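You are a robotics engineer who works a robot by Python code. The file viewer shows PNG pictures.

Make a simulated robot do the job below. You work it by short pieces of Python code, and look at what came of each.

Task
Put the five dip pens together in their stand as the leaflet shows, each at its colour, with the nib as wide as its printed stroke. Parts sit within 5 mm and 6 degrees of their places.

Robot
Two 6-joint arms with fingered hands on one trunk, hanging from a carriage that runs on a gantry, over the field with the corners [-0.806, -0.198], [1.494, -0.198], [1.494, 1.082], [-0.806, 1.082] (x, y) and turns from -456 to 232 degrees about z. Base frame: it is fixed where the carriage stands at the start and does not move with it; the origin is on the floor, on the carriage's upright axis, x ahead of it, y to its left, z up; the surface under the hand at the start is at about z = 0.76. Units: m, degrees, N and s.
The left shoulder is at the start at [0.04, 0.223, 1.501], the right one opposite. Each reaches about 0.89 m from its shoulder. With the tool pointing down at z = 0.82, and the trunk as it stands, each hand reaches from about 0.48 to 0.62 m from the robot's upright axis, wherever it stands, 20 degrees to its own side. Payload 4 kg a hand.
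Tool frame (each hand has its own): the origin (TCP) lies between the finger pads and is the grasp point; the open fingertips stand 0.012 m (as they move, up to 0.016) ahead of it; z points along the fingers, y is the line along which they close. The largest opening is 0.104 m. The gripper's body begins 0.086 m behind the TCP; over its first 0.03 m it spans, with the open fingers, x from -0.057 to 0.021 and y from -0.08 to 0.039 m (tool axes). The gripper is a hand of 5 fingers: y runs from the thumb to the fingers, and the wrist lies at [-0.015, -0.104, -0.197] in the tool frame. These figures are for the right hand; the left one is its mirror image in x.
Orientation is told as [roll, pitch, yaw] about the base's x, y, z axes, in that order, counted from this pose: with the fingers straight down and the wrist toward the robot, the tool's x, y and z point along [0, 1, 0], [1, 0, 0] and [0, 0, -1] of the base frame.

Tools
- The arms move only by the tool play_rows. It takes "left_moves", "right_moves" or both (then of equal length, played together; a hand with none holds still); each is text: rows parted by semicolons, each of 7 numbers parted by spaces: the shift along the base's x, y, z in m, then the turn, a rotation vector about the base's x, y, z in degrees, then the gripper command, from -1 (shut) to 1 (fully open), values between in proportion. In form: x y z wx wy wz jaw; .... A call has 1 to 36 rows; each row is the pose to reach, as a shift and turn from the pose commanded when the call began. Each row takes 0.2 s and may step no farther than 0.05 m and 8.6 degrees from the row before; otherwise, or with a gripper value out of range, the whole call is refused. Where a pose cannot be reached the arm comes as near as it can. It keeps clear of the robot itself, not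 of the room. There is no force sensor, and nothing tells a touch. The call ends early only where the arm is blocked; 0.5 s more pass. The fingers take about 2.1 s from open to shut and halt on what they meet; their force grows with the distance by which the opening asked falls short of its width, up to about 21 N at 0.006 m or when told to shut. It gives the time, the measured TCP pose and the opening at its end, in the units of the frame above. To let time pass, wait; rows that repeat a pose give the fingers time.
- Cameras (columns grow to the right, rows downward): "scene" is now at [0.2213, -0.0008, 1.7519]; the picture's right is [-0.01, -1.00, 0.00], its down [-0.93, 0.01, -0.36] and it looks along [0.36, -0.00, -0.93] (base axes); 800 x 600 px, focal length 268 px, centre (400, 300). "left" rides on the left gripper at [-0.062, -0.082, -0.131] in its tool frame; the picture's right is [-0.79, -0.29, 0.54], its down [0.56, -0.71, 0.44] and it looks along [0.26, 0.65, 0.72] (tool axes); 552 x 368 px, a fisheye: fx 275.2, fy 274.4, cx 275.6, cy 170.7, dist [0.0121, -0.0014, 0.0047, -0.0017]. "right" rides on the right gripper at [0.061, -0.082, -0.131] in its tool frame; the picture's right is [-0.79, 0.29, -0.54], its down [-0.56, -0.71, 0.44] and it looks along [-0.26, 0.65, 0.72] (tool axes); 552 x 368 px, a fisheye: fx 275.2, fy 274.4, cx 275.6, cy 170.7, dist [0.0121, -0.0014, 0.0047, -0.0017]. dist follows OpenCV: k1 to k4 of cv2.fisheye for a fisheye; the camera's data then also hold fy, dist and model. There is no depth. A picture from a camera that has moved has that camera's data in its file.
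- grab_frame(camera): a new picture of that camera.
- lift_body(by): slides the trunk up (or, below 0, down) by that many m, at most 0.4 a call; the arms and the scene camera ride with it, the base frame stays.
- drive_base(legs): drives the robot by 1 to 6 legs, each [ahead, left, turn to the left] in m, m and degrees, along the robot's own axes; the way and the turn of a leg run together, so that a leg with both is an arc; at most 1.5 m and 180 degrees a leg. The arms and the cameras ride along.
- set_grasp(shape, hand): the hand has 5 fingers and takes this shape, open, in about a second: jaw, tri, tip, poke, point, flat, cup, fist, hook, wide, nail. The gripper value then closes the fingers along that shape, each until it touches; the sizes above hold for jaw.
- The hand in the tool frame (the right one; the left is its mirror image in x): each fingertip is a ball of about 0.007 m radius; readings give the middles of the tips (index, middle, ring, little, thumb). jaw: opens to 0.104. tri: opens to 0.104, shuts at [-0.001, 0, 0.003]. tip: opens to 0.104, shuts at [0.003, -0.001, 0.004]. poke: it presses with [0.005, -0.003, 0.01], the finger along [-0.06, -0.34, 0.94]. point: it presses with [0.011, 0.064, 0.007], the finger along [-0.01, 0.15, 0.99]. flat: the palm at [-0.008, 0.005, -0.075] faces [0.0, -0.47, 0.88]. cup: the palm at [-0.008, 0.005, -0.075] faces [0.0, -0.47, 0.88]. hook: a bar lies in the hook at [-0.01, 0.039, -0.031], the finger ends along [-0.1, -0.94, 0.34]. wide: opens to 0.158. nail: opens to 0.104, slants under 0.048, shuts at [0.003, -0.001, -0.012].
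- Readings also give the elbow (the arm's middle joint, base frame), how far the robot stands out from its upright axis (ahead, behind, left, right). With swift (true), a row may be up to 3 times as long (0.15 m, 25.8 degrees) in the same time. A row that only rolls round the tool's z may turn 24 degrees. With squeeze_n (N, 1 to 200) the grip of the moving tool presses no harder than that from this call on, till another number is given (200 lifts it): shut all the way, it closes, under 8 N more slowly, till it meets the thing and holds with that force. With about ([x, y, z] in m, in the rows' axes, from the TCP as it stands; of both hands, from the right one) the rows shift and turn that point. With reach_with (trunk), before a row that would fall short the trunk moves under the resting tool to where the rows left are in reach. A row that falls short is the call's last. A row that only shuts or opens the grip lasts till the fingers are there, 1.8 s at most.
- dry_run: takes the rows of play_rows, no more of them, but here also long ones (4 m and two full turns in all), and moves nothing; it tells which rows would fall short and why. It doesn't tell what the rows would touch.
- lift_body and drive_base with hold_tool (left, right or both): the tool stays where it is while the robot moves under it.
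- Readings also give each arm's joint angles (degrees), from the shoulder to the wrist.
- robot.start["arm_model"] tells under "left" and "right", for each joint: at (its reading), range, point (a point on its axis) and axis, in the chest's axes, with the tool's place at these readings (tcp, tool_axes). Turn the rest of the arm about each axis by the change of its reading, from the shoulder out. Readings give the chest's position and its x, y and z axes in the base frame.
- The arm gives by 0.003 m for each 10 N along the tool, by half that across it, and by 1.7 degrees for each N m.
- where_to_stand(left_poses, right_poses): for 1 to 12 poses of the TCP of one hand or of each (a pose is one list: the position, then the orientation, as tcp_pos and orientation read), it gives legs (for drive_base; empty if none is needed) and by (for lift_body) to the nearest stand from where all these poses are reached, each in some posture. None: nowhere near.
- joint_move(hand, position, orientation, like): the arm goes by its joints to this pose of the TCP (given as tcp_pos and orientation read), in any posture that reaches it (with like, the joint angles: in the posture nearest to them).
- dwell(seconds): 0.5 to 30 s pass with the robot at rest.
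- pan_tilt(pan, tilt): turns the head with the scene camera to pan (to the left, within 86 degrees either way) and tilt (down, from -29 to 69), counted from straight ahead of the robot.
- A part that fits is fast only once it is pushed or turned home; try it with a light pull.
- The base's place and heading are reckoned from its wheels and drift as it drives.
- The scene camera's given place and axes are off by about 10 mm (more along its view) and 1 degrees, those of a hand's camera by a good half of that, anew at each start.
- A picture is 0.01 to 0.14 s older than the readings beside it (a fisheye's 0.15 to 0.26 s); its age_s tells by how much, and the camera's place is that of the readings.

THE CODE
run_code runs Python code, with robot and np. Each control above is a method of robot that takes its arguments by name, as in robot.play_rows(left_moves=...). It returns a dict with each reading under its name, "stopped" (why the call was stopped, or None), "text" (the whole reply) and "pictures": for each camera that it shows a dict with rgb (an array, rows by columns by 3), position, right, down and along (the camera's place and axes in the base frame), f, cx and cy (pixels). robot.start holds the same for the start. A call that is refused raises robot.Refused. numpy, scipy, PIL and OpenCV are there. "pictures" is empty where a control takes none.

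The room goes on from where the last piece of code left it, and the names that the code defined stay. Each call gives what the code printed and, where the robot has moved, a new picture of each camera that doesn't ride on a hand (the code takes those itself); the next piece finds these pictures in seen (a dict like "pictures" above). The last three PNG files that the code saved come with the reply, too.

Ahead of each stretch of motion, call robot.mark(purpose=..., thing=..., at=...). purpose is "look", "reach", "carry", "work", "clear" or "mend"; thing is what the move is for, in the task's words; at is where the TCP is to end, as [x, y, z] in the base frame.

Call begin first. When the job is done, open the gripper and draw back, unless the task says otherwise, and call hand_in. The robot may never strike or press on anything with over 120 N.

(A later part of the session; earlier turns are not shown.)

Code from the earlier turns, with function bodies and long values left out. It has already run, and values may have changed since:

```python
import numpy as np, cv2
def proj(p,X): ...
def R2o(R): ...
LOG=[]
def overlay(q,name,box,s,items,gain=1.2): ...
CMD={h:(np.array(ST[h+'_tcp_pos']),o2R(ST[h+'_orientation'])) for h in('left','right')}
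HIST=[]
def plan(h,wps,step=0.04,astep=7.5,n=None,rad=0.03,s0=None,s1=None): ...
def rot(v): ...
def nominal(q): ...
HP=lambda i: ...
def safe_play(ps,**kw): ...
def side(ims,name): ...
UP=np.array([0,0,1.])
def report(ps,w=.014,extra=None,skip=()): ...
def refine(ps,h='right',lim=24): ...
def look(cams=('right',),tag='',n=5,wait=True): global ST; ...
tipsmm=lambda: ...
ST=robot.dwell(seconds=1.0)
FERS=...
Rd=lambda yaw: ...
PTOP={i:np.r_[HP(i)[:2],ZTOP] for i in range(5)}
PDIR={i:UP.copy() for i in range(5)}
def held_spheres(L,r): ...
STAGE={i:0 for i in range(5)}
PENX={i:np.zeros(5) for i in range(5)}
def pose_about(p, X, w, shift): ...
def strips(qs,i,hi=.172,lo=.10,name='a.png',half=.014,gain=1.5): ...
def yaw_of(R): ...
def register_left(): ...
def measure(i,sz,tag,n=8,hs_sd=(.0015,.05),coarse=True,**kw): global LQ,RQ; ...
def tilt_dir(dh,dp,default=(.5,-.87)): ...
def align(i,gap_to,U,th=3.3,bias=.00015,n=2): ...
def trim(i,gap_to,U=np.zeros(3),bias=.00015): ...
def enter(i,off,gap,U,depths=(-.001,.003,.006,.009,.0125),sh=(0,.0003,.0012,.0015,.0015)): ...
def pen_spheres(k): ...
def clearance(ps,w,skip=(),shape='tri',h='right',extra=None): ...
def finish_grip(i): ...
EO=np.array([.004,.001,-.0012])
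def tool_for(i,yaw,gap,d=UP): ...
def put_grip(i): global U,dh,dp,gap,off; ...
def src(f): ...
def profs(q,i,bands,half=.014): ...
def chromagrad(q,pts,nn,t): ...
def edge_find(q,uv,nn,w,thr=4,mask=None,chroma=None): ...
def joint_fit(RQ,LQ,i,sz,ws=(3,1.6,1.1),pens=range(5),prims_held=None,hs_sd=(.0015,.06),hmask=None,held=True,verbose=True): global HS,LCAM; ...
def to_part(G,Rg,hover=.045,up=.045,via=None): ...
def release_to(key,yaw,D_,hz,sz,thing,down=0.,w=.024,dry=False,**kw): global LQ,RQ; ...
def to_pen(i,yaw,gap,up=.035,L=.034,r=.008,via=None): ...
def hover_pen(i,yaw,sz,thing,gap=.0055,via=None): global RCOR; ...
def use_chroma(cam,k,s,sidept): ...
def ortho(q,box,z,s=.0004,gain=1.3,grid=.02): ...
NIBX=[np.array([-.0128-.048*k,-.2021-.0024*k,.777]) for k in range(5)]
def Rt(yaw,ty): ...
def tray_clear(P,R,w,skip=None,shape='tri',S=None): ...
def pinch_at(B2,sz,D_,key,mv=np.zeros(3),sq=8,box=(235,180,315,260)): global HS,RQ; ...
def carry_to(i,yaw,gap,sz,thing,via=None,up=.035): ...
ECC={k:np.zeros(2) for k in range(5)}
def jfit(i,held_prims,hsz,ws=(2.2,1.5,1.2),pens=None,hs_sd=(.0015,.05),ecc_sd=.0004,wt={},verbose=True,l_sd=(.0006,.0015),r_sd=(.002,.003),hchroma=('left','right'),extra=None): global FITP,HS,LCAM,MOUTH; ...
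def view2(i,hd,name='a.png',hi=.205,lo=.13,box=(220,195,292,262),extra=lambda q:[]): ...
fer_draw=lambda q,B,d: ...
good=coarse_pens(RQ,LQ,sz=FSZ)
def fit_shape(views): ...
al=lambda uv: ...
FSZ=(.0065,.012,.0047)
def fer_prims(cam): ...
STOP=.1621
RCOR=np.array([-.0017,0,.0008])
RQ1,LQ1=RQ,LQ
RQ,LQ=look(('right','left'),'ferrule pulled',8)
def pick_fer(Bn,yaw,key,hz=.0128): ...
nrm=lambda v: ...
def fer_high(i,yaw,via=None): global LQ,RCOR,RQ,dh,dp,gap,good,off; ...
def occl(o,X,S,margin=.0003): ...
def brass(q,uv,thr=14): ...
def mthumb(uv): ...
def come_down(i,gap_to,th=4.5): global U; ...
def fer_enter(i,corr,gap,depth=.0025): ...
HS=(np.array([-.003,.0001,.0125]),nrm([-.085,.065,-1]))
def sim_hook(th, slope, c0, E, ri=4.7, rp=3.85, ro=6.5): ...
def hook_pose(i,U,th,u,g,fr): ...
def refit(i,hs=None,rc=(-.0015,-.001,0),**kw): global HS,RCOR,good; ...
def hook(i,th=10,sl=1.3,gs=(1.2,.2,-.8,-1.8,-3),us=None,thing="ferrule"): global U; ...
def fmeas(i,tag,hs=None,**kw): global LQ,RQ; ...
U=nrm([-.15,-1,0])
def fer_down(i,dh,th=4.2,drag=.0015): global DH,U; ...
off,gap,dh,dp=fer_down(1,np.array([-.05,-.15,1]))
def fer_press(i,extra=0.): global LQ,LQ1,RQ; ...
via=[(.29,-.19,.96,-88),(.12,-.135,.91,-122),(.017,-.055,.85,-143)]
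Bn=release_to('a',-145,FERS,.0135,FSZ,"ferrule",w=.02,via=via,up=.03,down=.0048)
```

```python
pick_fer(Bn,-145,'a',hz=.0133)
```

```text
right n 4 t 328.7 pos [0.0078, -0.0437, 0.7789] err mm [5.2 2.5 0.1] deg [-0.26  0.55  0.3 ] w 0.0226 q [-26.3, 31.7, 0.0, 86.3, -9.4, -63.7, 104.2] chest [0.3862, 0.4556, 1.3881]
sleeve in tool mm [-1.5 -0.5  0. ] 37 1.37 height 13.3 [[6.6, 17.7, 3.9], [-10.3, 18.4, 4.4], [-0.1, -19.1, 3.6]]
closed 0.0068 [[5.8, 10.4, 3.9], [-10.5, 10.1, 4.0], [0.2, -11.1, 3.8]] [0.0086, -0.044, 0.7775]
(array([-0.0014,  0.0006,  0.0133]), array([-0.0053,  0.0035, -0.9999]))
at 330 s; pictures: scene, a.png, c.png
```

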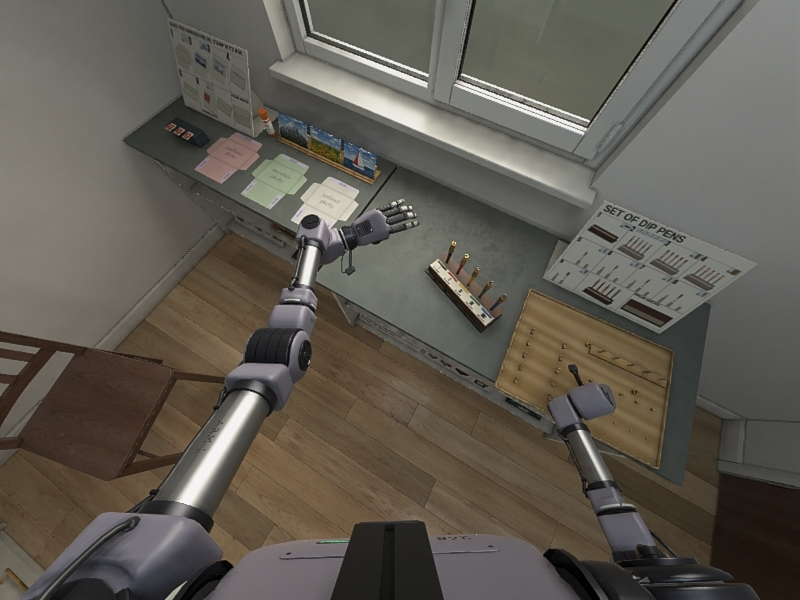

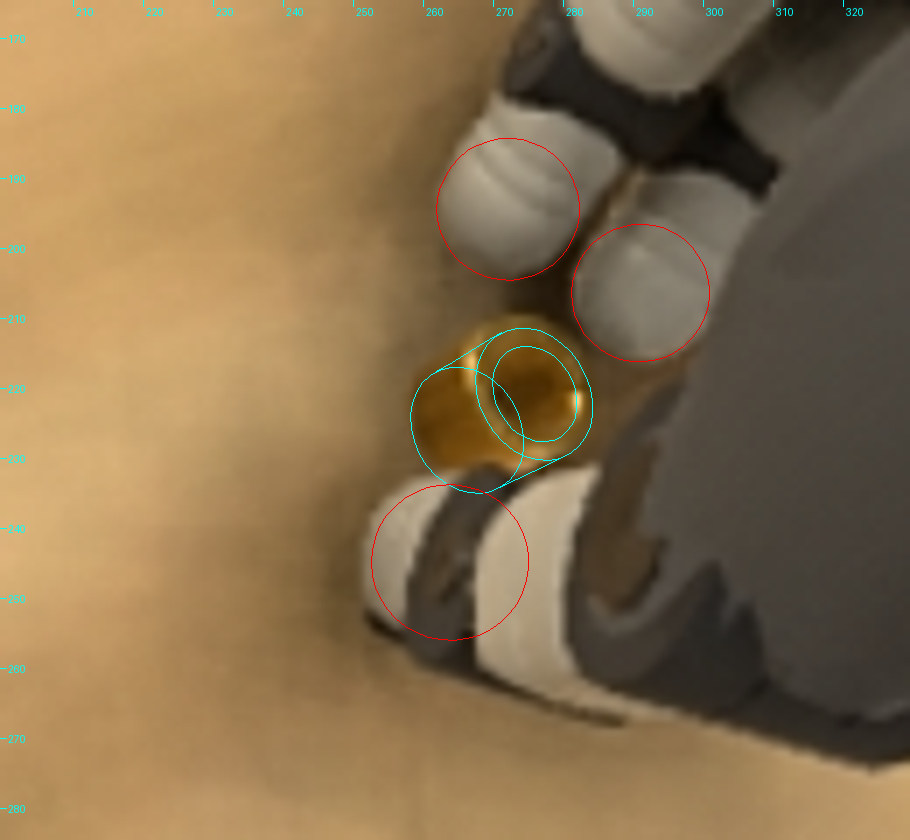

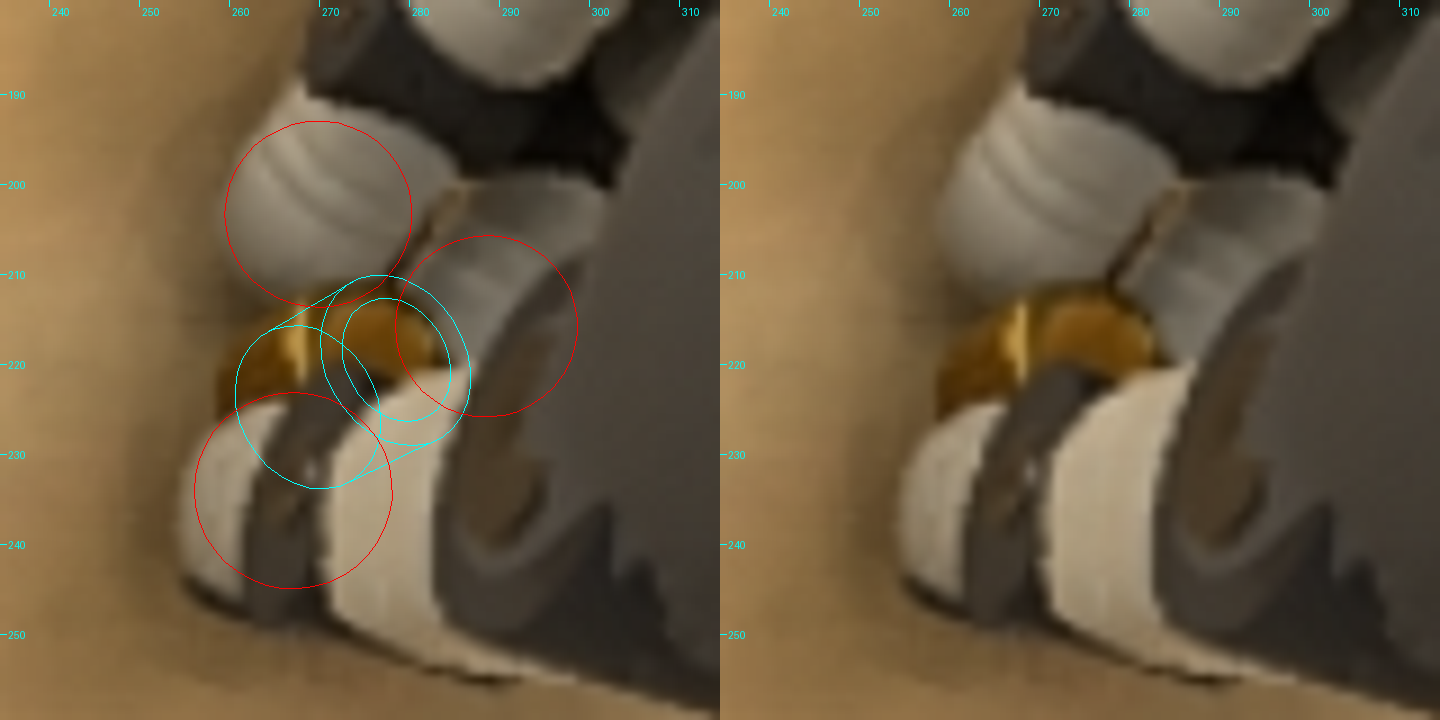

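```python
def carry_slant(i,yaw,sz,thing,via,th=11,u=.010,g=.0135,up=.035,Ut=(-.6,.8)):
    global U
    P0,R0_=CMD['right'];R=Rd(yaw);U=nrm(R@np.r_[Ut,0]);Re=rot(np.cross(R@HS[1],nrm(UP+U*np.tan(np.radians(th)))))@R;Pe=HP(i)+[0,0,STOP-.04+g]+U*u-Re@HS[0]-EO
    W=[(P0+[0,0,up],R0_)]+[(np.array(v[:3]),Rd(v[3])) for v in via]+[(Pe+U*.012+[0,0,.014],Re),(Pe,Re)]
    ps=refine(plan('right',W,rad=.03,step=.045,s0=.25,s1=.15));ex=held_spheres(sz[1],sz[0]);print(clearance(ps,.008,extra=ex));report(ps,.008,extra=ex);assert clearance(ps,.008,extra=ex).min()>6
    robot.mark(purpose="carry",thing=thing,at=list(HP(i)+[0,0,STOP-.04+HS[0][2]]));safe_play(ps)
def fer_high(i,yaw,via):
    global RQ,LQ,RCOR,good,off,gap,dh,dp
    carry_slant(i,yaw,FSZ,"ferrule",via)
    RQ,LQ=look(('right','left'),'high %d'%i,10);ECC[i]=np.zeros(2);off,gap,dh,dp=refit(i,hs_sd=(.001,.04),ecc_sd=.0004,wt={});print('U',U)
HS=(np.array([-.002,.0002,.0128]),nrm([-.07,.04,-1]));EO=np.array([.0035,.0003,-.0008])
fer_high(2,-65,[(.09,-.11,.89,-128),(.28,-.195,.96,-90)])
```

```text
[228. 226. 207. 189. 176. 161. 152. 135. 105.  79.  52.  44.  35.  37.  22.  16.]
n 16 pens 16.0 left hand 167 margin 21.0 sv 7.7 maxdq 10.0 end [ 25.   0.  84.  -0. -78.   6.]
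right n 16 t 333.9 pos [0.4634, -0.2006, 0.9551] err mm [ 5.7 -0.2 -0.9] deg [-0.39 -0.03  0.32] w 0.0074 q [25.3, 0.4, 0.0, 83.3, -0.2, -77.6, 6.0] chest [0.3861, 0.4556, 1.3881]
[0, 1, 2, 3, 4] {0: [0.2, -0.1], 1: [-0.3, 0.2], 2: [0.9, 0.6], 3: [2.0, 1.5], 4: [-1.4, -0.3]}
  offset mm [ -1.38 -12.11] gap 13.3 tilt part [ -3.  -14.4] pen [ 0.4 -0.2] | in hand [-2.2  2.9 14.5] [-6.5  5.5] | cam [-2.  -0.   2.4] ecc [0.05 0.05] top [0.12] n [('rg', 58), ('rm', 45), ('rh', 17), ('lg', 58), ('lm', 14), ('lh', 23)] res 0.74
U [-0.2057 -0.9786  0.    ]
at 334 s; pictures: scene, a.png
```

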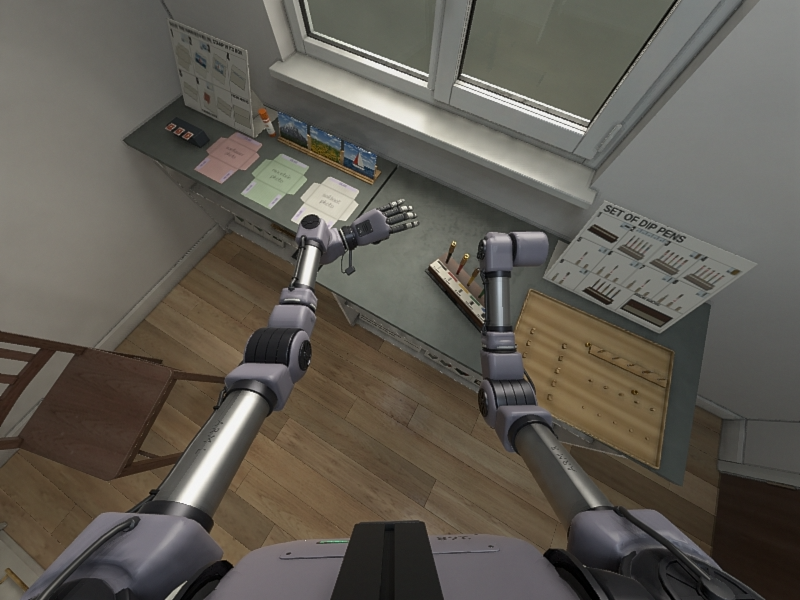

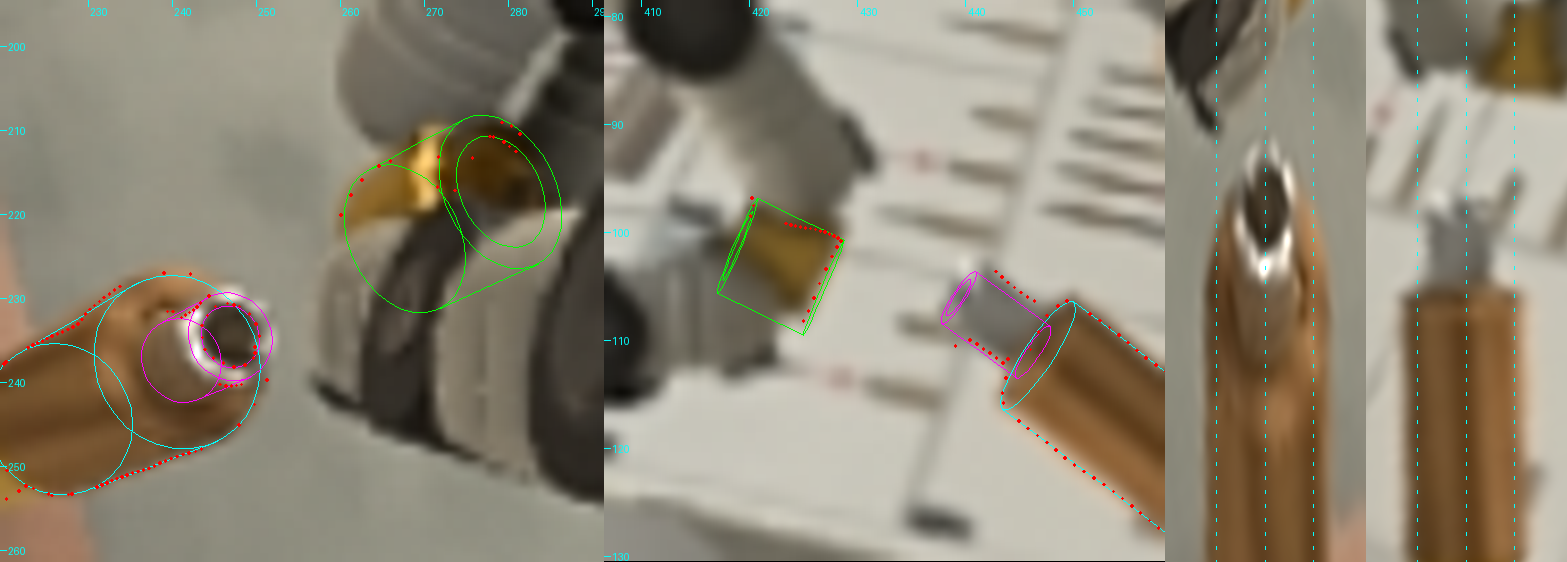

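```python
ECC[2]=np.zeros(2);off,gap,dh,dp=refit(2,(np.array([-.0015,.0022,.0138]),nrm([0,.02,-1])),rc=(-.002,0,.0015),hs_sd=(.001,.03),ecc_sd=.0004,wt={},ws=(2,1.4,1.2));print(tipsmm())
c=proj(LQ,FITP[2]['h'][0]+[0,0,.005])[0].astype(int)
side([overlay(RQ,None,(250,195,300,245),14,[],2.2),overlay(LQ,None,(c[0]-15,c[1]-15,c[0]+15,c[1]+15),23,[],2)],'b.png')
```

```text
[0, 1, 2, 3, 4] {0: [0.6, -0.5], 1: [-0.3, -0.3], 2: [0.2, -0.1], 3: [0.6, 0.9], 4: [-0.5, 0.4]}
  offset mm [ -1.34 -12.01] gap 13.8 tilt part [ 1.3 -7.7] pen [ 0.3 -0. ] | in hand [-1.6  2.2 13. ] [0.5 1.4] | cam [-2.2 -0.1  1.2] ecc [ 0.04 -0.15] top [0.09] n [('rg', 58), ('rm', 45), ('rh', 26), ('lg', 58), ('lm', 16), ('lh', 21)] res 0.75
[[5.8, 10.4, 3.9], [-10.6, 9.8, 2.9], [-0.3, -10.5, 2.7]]
at 334 s; pictures: a.png, b.png
```

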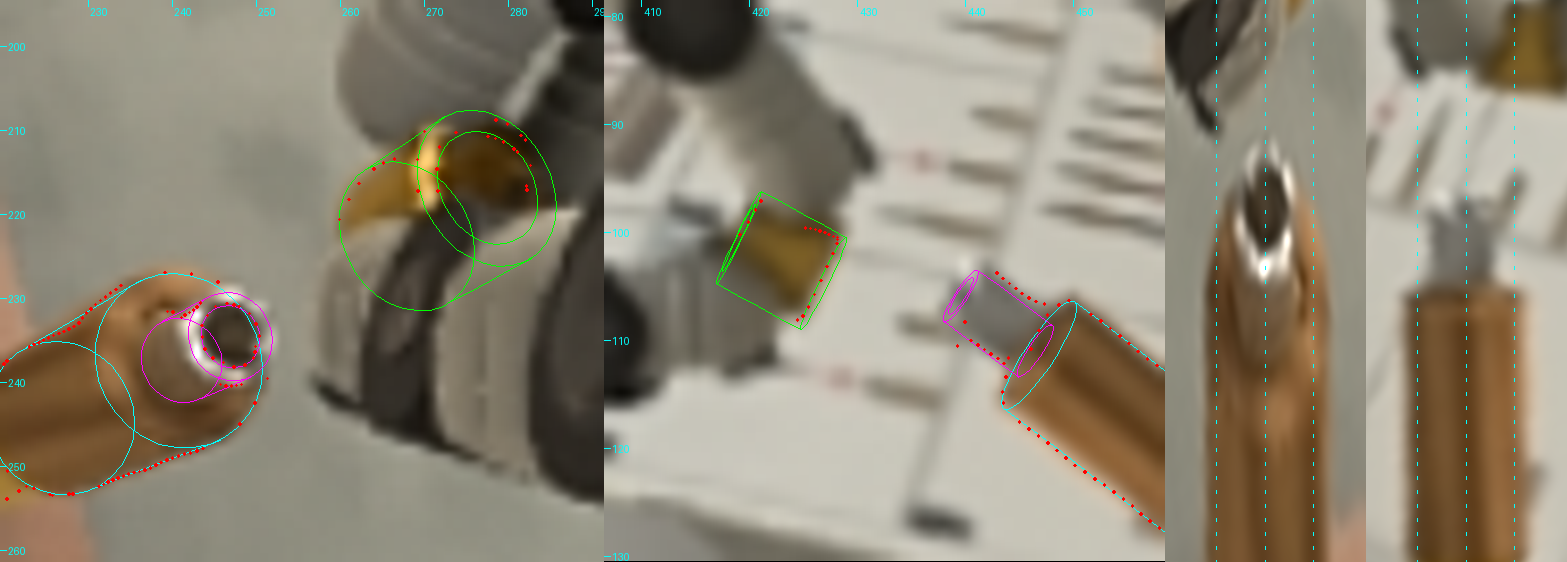

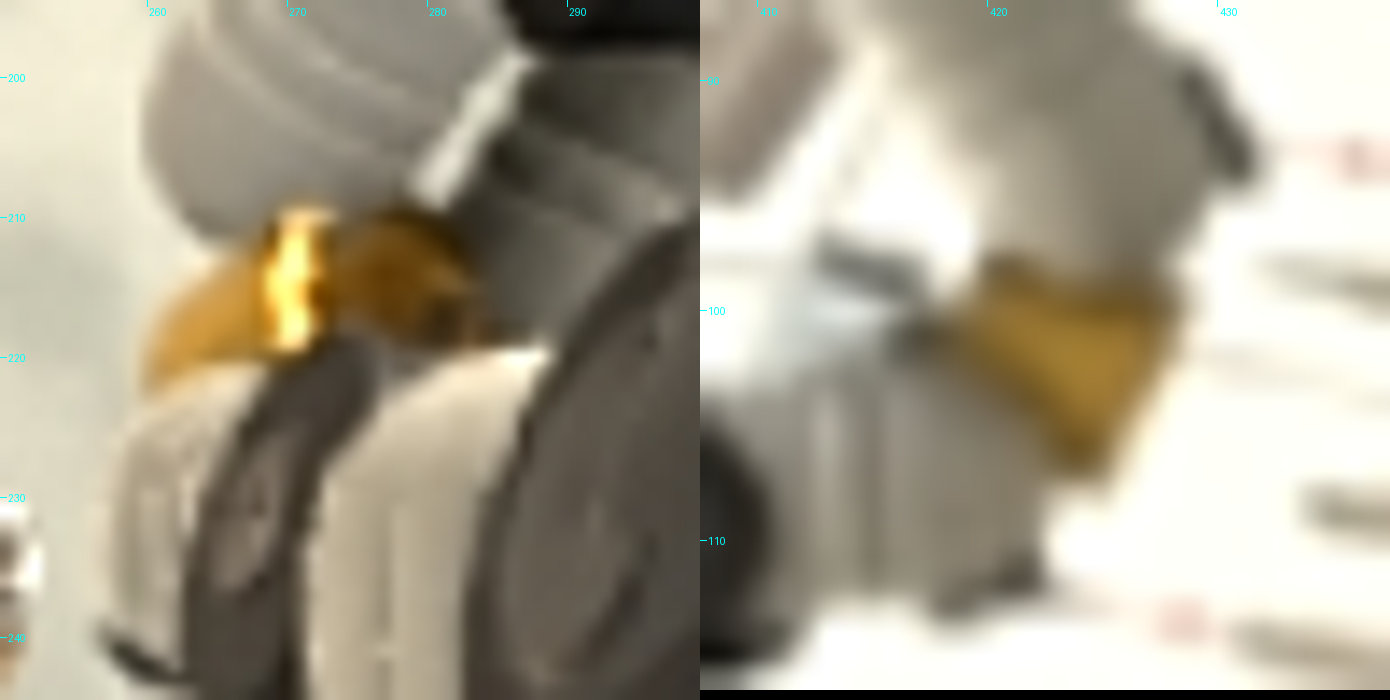

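```python
def slant_low(i,th=11,u=3.4,g=2.6):
    global U
    P,R=RQ['T'];B,d=P+R@HS[0],R@HS[1];dp=PDIR[i];U=nrm(nrm((d-dp)*[1,1,0])+U);w=np.cross(d,nrm(dp+U*np.tan(np.radians(th))))
    if np.degrees(np.linalg.norm(w))<1.5: w*=0
    ps=[pose_about(RQ['cmd'],B,w,PTOP[i]+dp*(g+dg)*.001+U*(u+du)*.001-B) for du,dg in((5.5,6),(2,1.7),(0,0))]
    safe_play(ps,quiet=True);return fmeas(i,'low %d'%i,ws=(2,1.4,1.2))
off,gap,dh,dp=slant_low(2);print(U,off@U*1000,np.cross(U,off)[2]*1000)
```

```text
[0, 1, 2, 3, 4] {0: [0.6, -0.5], 1: [-0.3, -0.3], 2: [0.6, 0.4], 3: [0.6, 0.6], 4: [-1.4, -0.3]}
  offset mm [-0.11 -4.11] gap 1.6 tilt part [  0.8 -10.7] pen [0.4 0.4] | in hand [-1.6  2.2 12.8] [1.3 1.8] | cam [-1.5 -0.3  1.3] ecc [ 0.05 -0.2 ] top [0.] n [('rg', 36), ('rh', 23), ('lg', 58), ('lm', 15), ('lh', 21)] res 0.8
[-0.0369 -0.9993  0.    ] 4.114115933827715 0.039919298411746504
at 336 s; pictures: scene, a.png
```

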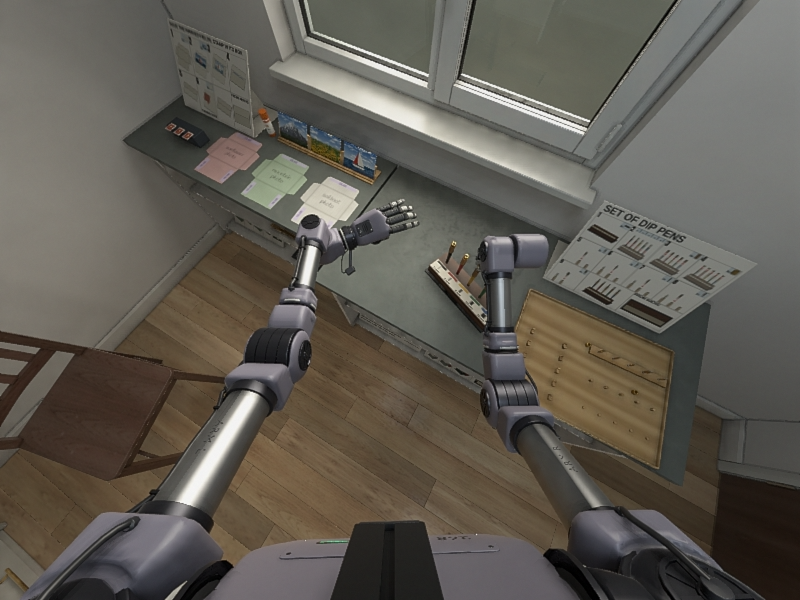

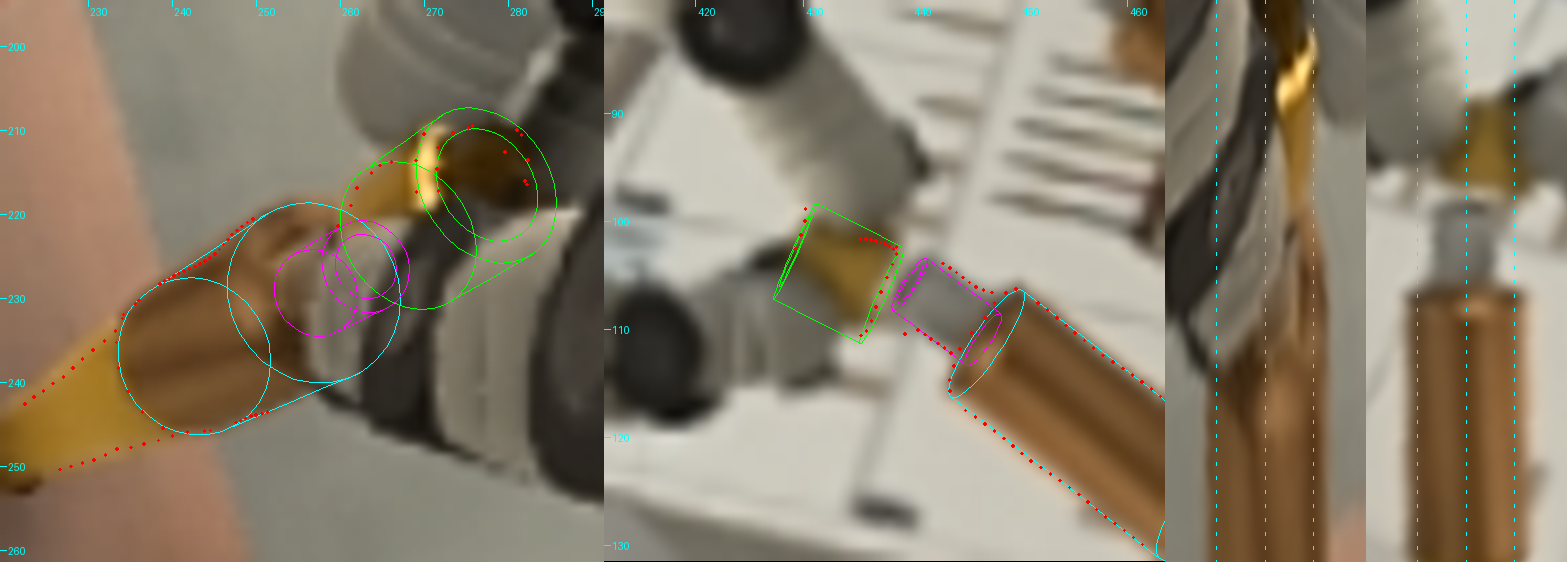

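```python
hook(2,th=11,gs=(.9,.1,-.7,-1.5,-2.8),us=[1.7,0,-1.5,-2.4,-2.4]);off,gap,dh,dp=fmeas(2,'on 2',hs_sd=(.0005,.01),ws=(2,1.4,1.2))
```

```text
lag [-0.5  0.3  1.1]
[0, 1, 2, 3, 4] {0: [0.4, -0.7], 1: [-0.3, -0.3], 2: [-0.1, 1.5], 3: [2.0, 1.5], 4: [-1.0, -0.5]}
  offset mm [0.6  0.31] gap -1.2 tilt part [ -1.  -12.8] pen [0.2 1.8] | in hand [-1.3  1.6 12.7] [-1.5  2.6] | cam [-0.8  0.3  1.4] ecc [ 0.06 -0.24] top [0.] n [('rg', 22), ('rh', 22), ('lg', 58), ('lm', 12), ('lh', 23)] res 0.74
at 338 s; pictures: scene, a.png
```

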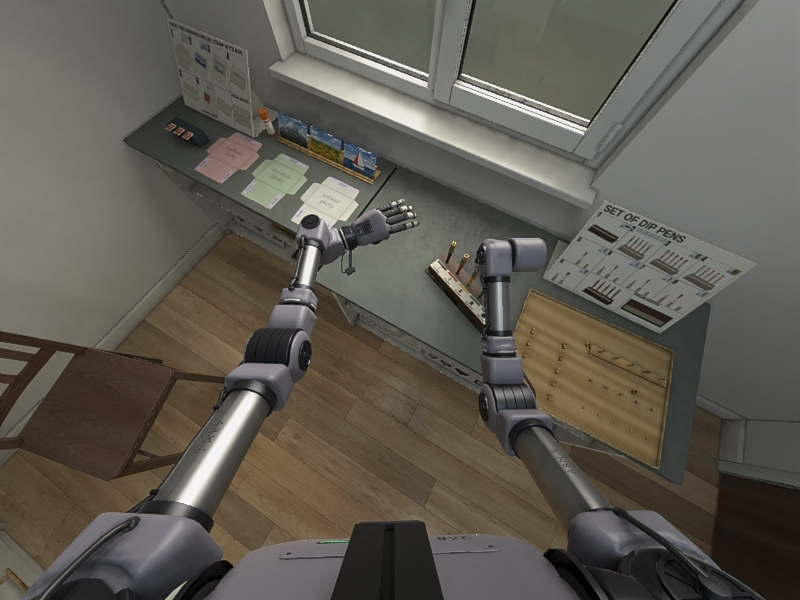

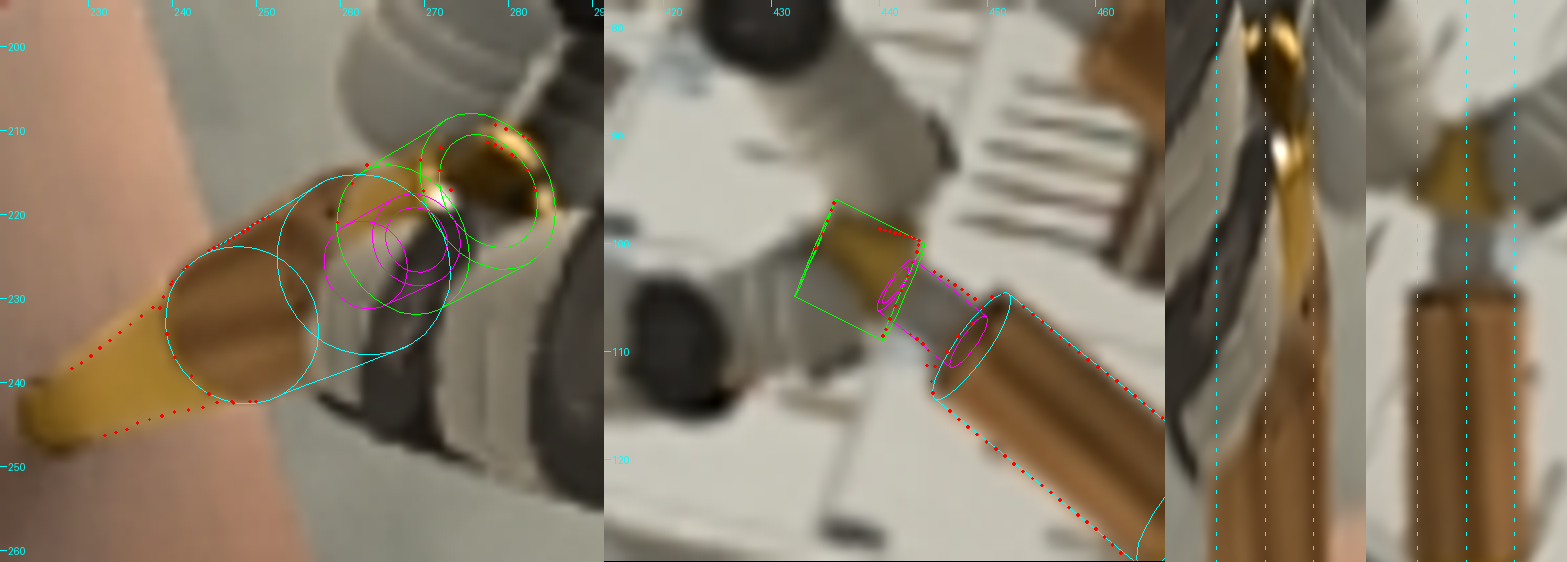

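```python
qa,la=LOG[-4],LOG[-3];print(qa['tag'],qa['cam'],la['cam'])
side([overlay(qa,None,(250,195,300,245),14,[],2.2),overlay(RQ,None,(250,195,300,245),14,[],2.2)],'a.png')
side([overlay(la,None,(425,88,457,120),22,[],1.6),overlay(LQ,None,(425,88,457,120),22,[],1.6)],'b.png')
for k in(-2,-1): c,r=HIST[k];print(((np.array(r['right_tcp_pos'])-c['right'][0])*1000).round(1),r['right_orientation'],np.round(np.array(r['right_fingertips'])[[0,1,4]]*1000,1).tolist(),R2o(c['right'][1]))
print((RQ['T'][0]-qa['T'][0])*1000,(RQ['cmd'][0]-qa['cmd'][0])*1000)
profs(LQ,2,[(.13,.145),(.153,.158),(.162,.164)]).save('c.png')
```

```text
low 2 right left
[ 5.6 -0.1 -2.1] [5.4, 8.5, -64.3] [[5.8, 10.4, 3.9], [-10.6, 9.8, 2.9], [-0.3, -10.5, 2.7]] [  5.3502   8.7885 -64.4088]
[ 4.9  0.1 -1. ] [5.3, 8.3, -64.3] [[5.8, 10.4, 3.9], [-10.6, 9.8, 2.9], [-0.3, -10.5, 2.7]] [  5.3502   8.7885 -64.4088]
[ 0.1058  7.3551 -3.2908] [ 0.0031  6.4781 -4.4176]
at 338 s; pictures: a.png, b.png, c.png
```

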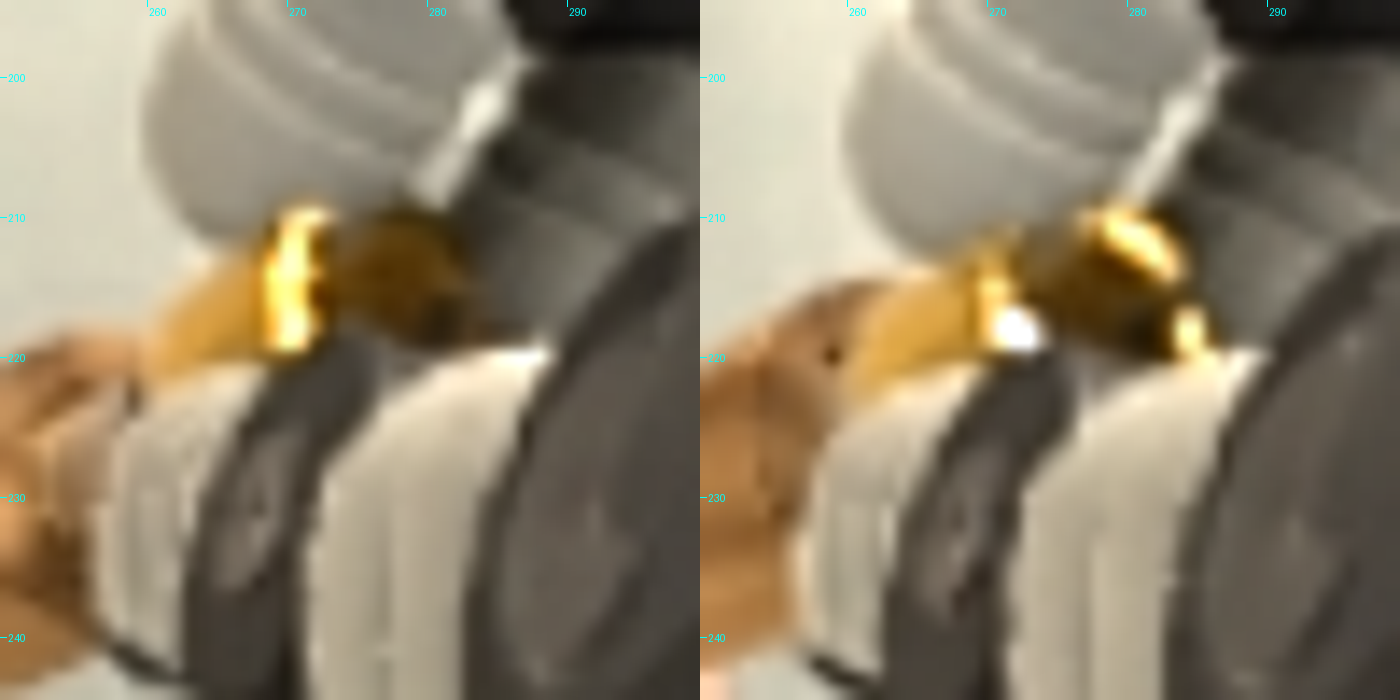

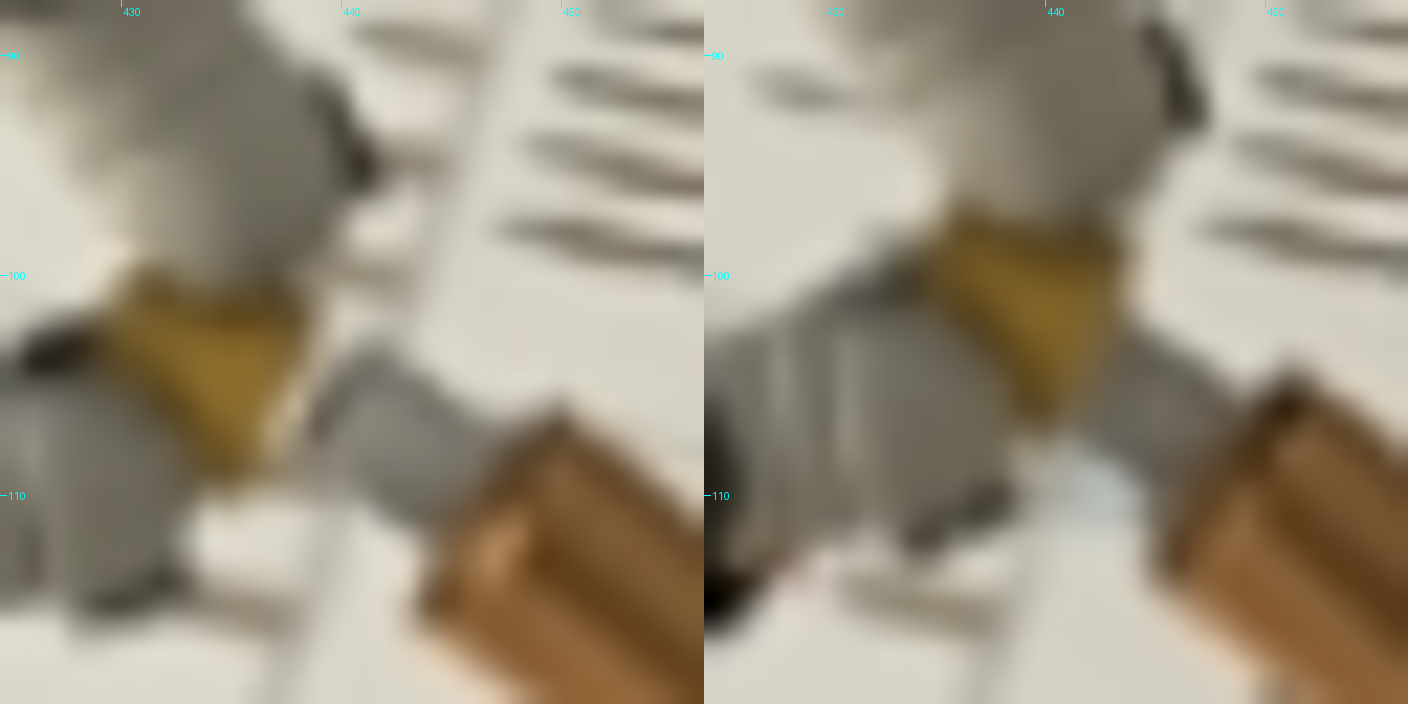

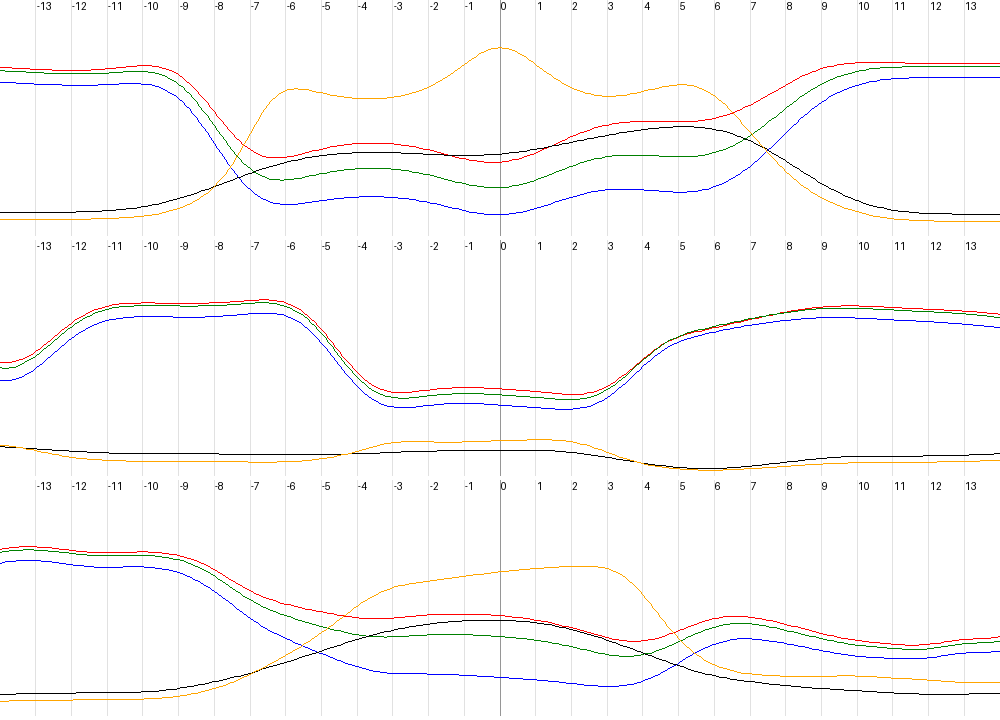

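```python
def fer_down(i,dh,th=4.2,drag=.0015):
    global U,DH
    P,R=RQ['T'];B=P+R@HS[0];U=nrm(dh*[1,1,0]);DH=nrm(UP+U*np.radians(th));w=np.cross(nrm(dh),DH);top=HP(i)+[0,0,STOP-.04];D=top+U*drag-B;e0=np.array(ST['right_tcp_pos'])-CMD['right'][0]
    ps=[pose_about(RQ['cmd'],B,w*a,np.r_[D[:2]*b,D[2]+g*.001]) for a,b,g in((0,0,min(-3.4,-D[2]*1000-1.5)),(.5,.4,-5.5),(1,1,-7.5),(1,1,-9.8),(1,1,-11.8))]
    safe_play(ps,quiet=True);print('lag',((np.array(ST['right_tcp_pos'])-CMD['right'][0]-e0)*1000).round(1))
    r=fmeas(i,'down %d'%i,hs_sd=(.0003,.005),ecc_sd=.0002,wt={('r','m'):0,('l','m'):0,('r','h'):0,('l','h'):0});strips([RQ,LQ],i,hi=.175,lo=.11,name='b.png');return r
HS=(np.array([-.0016,.0021,.0128]),nrm([.01,.03,-1]))
off,gap,dh,dp=fer_down(2,np.array([.01,-.19,1]))
```

```text
lag [0.2 0.5 1.3]
[0, 1, 2, 3, 4] {0: [0.2, -1.0], 1: [-0.3, -0.3], 2: [-0.7, -1.2], 3: [0.2, 0.6], 4: [0.4, 0.6]}
  offset mm [0.66 0.14] gap -12.7 tilt part [-0.9 -4.2] pen [-0.6 -1.2] | in hand [-1.6  2.1 12.8] [0.6 1.7] | cam [-1.8 -0.8 -0.7] ecc [-0.03 -0.  ] top [-0.] n [('rg', 18), ('rh', 28), ('lg', 50), ('lh', 13)] res 0.62
at 340 s; pictures: scene, a.png, b.png
```

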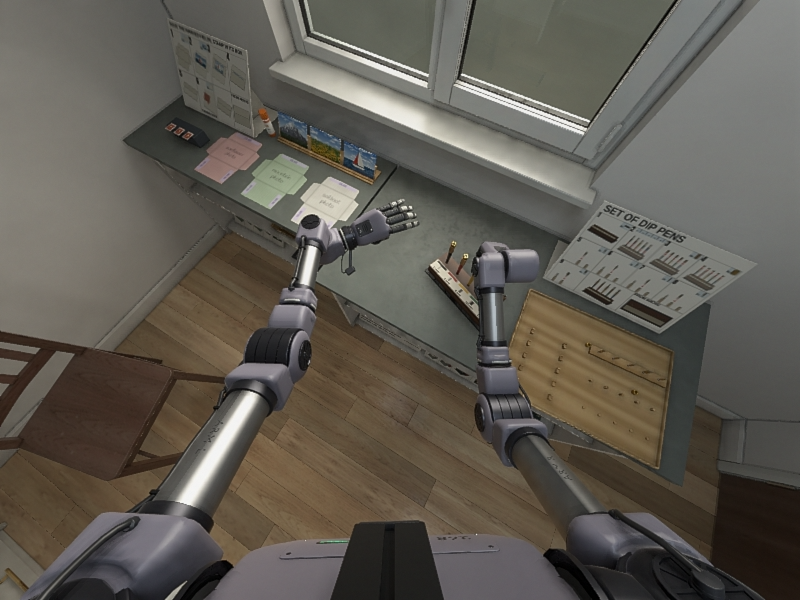

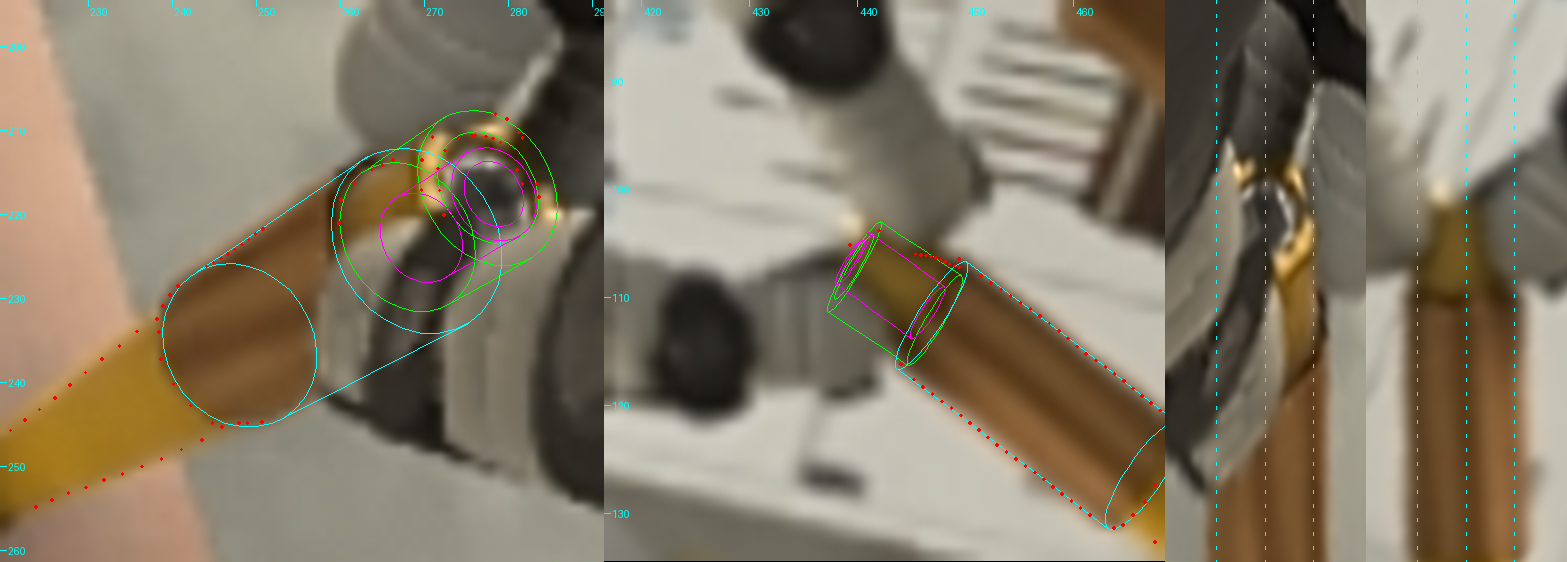

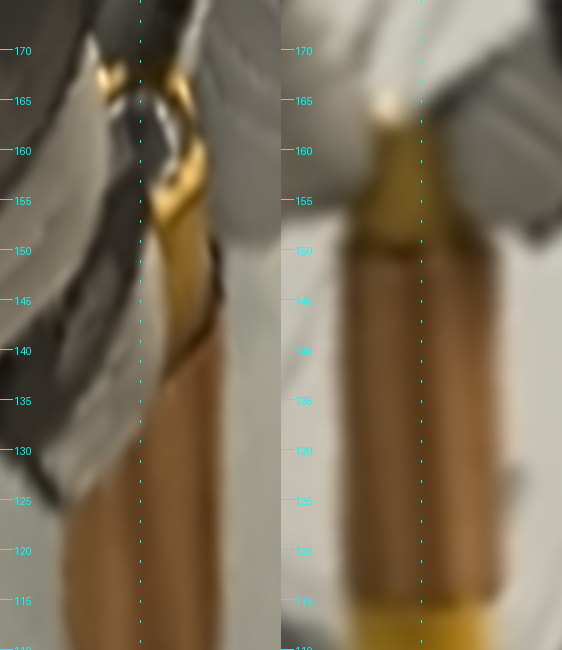

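```python
fer_press(2,extra=.0005)
```

```text
pressed, lag [ 5.2 -1.   3.1]
at 342 s; pictures: scene, a.png, b.png
```

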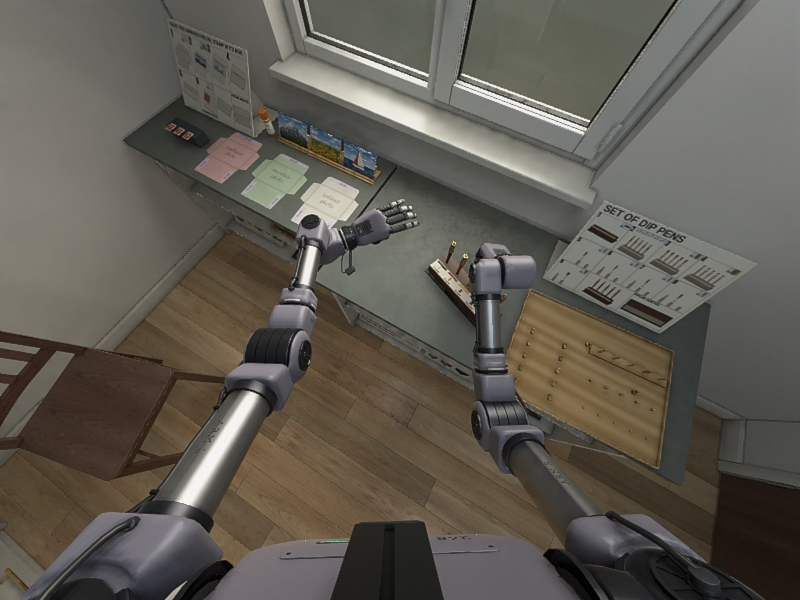

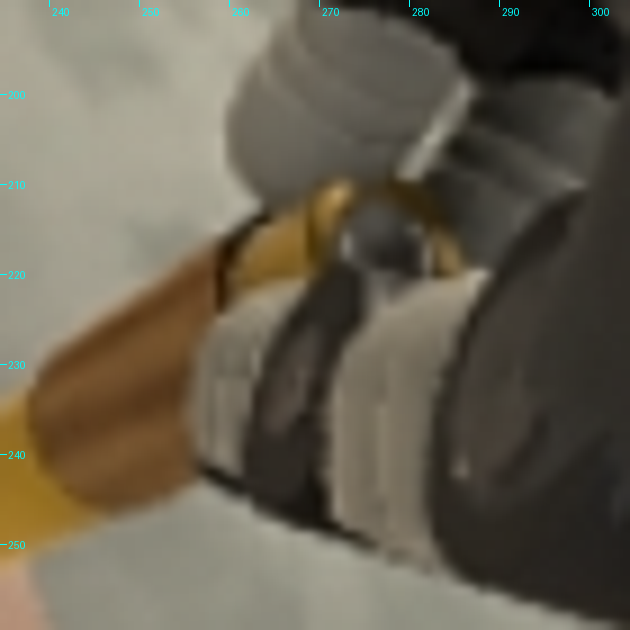

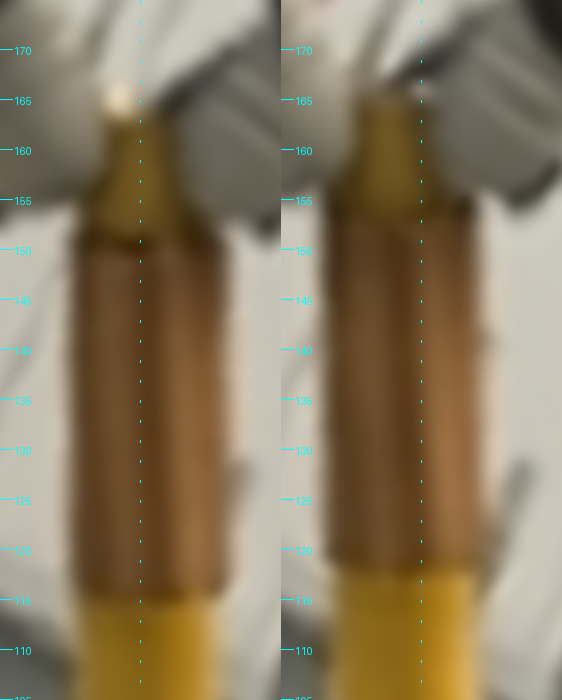

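```python
STAGE[2]=2
via=[(.29,-.19,.96,-88),(.03,-.19,.91,-125),(-.135,-.142,.85,-148)]
Bn=release_to('e',-150,FERS,.0133,FSZ,"ferrule",w=.02,via=via,up=.033,down=.004)
```

```text
[ 10.  24.  24.  26.  46.  78. 114. 150. 167. 184. 206. 232. 258. 287. 318. 345. 359. 363.]
n 15 pens 26.0 left hand 243 margin 29.0 sv 6.8 maxdq 8.0 end [-19.  49.  64.  14. -51.  96.]
[  7.  20.  22.  25.  45.  78. 114. 150. 167. 184. 206. 232. 258. 287. 318. 345. 359. 363.]
n 15 pens 25.0 left hand 242 margin 29.0 sv 6.8 maxdq 8.0 end [-19.  49.  64.  14. -51.  96.]
right n 18 t 348.4 pos [-0.1439, -0.1343, 0.8198] err mm [ 5.7  3.  -4.5] deg [-0.14  0.04  0.6 ] w 0.0229 q [-19.3, 49.1, 0.0, 64.8, 13.1, -50.2, 96.5] chest [0.3861, 0.4554, 1.3881]
part moved by mm [ 0.  -0.5 -0. ] 45 1.2
at 349 s; pictures: scene, a.png
```

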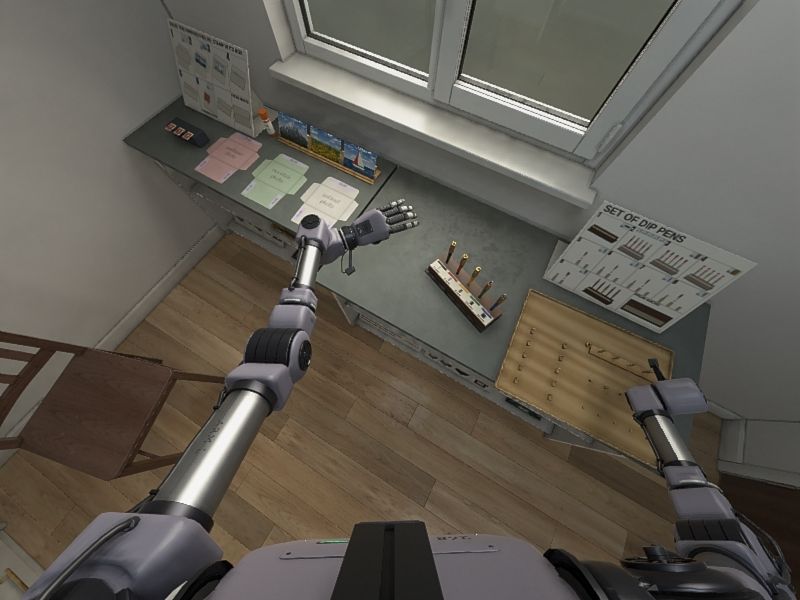

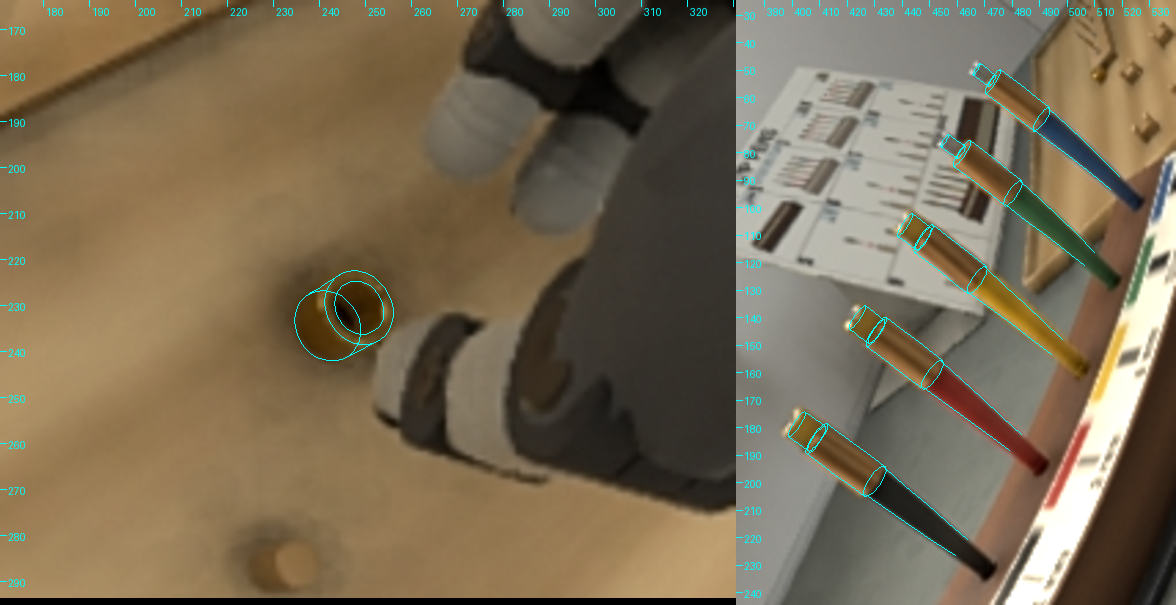

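```python
print((np.array(RQ['rd']['right_tcp_pos'])-RQ['cmd'][0])*1000);RQE=RQ
overlay(RQ,'a.png',(0,60,300,368),4,[(proj(RQ,np.array([p,p+[0,0,.026]])),'cyan') for p in NIBX],1.5)
```

```text
[ 5.584  3.099 -4.6  ]
at 349 s; pictures: a.png
```

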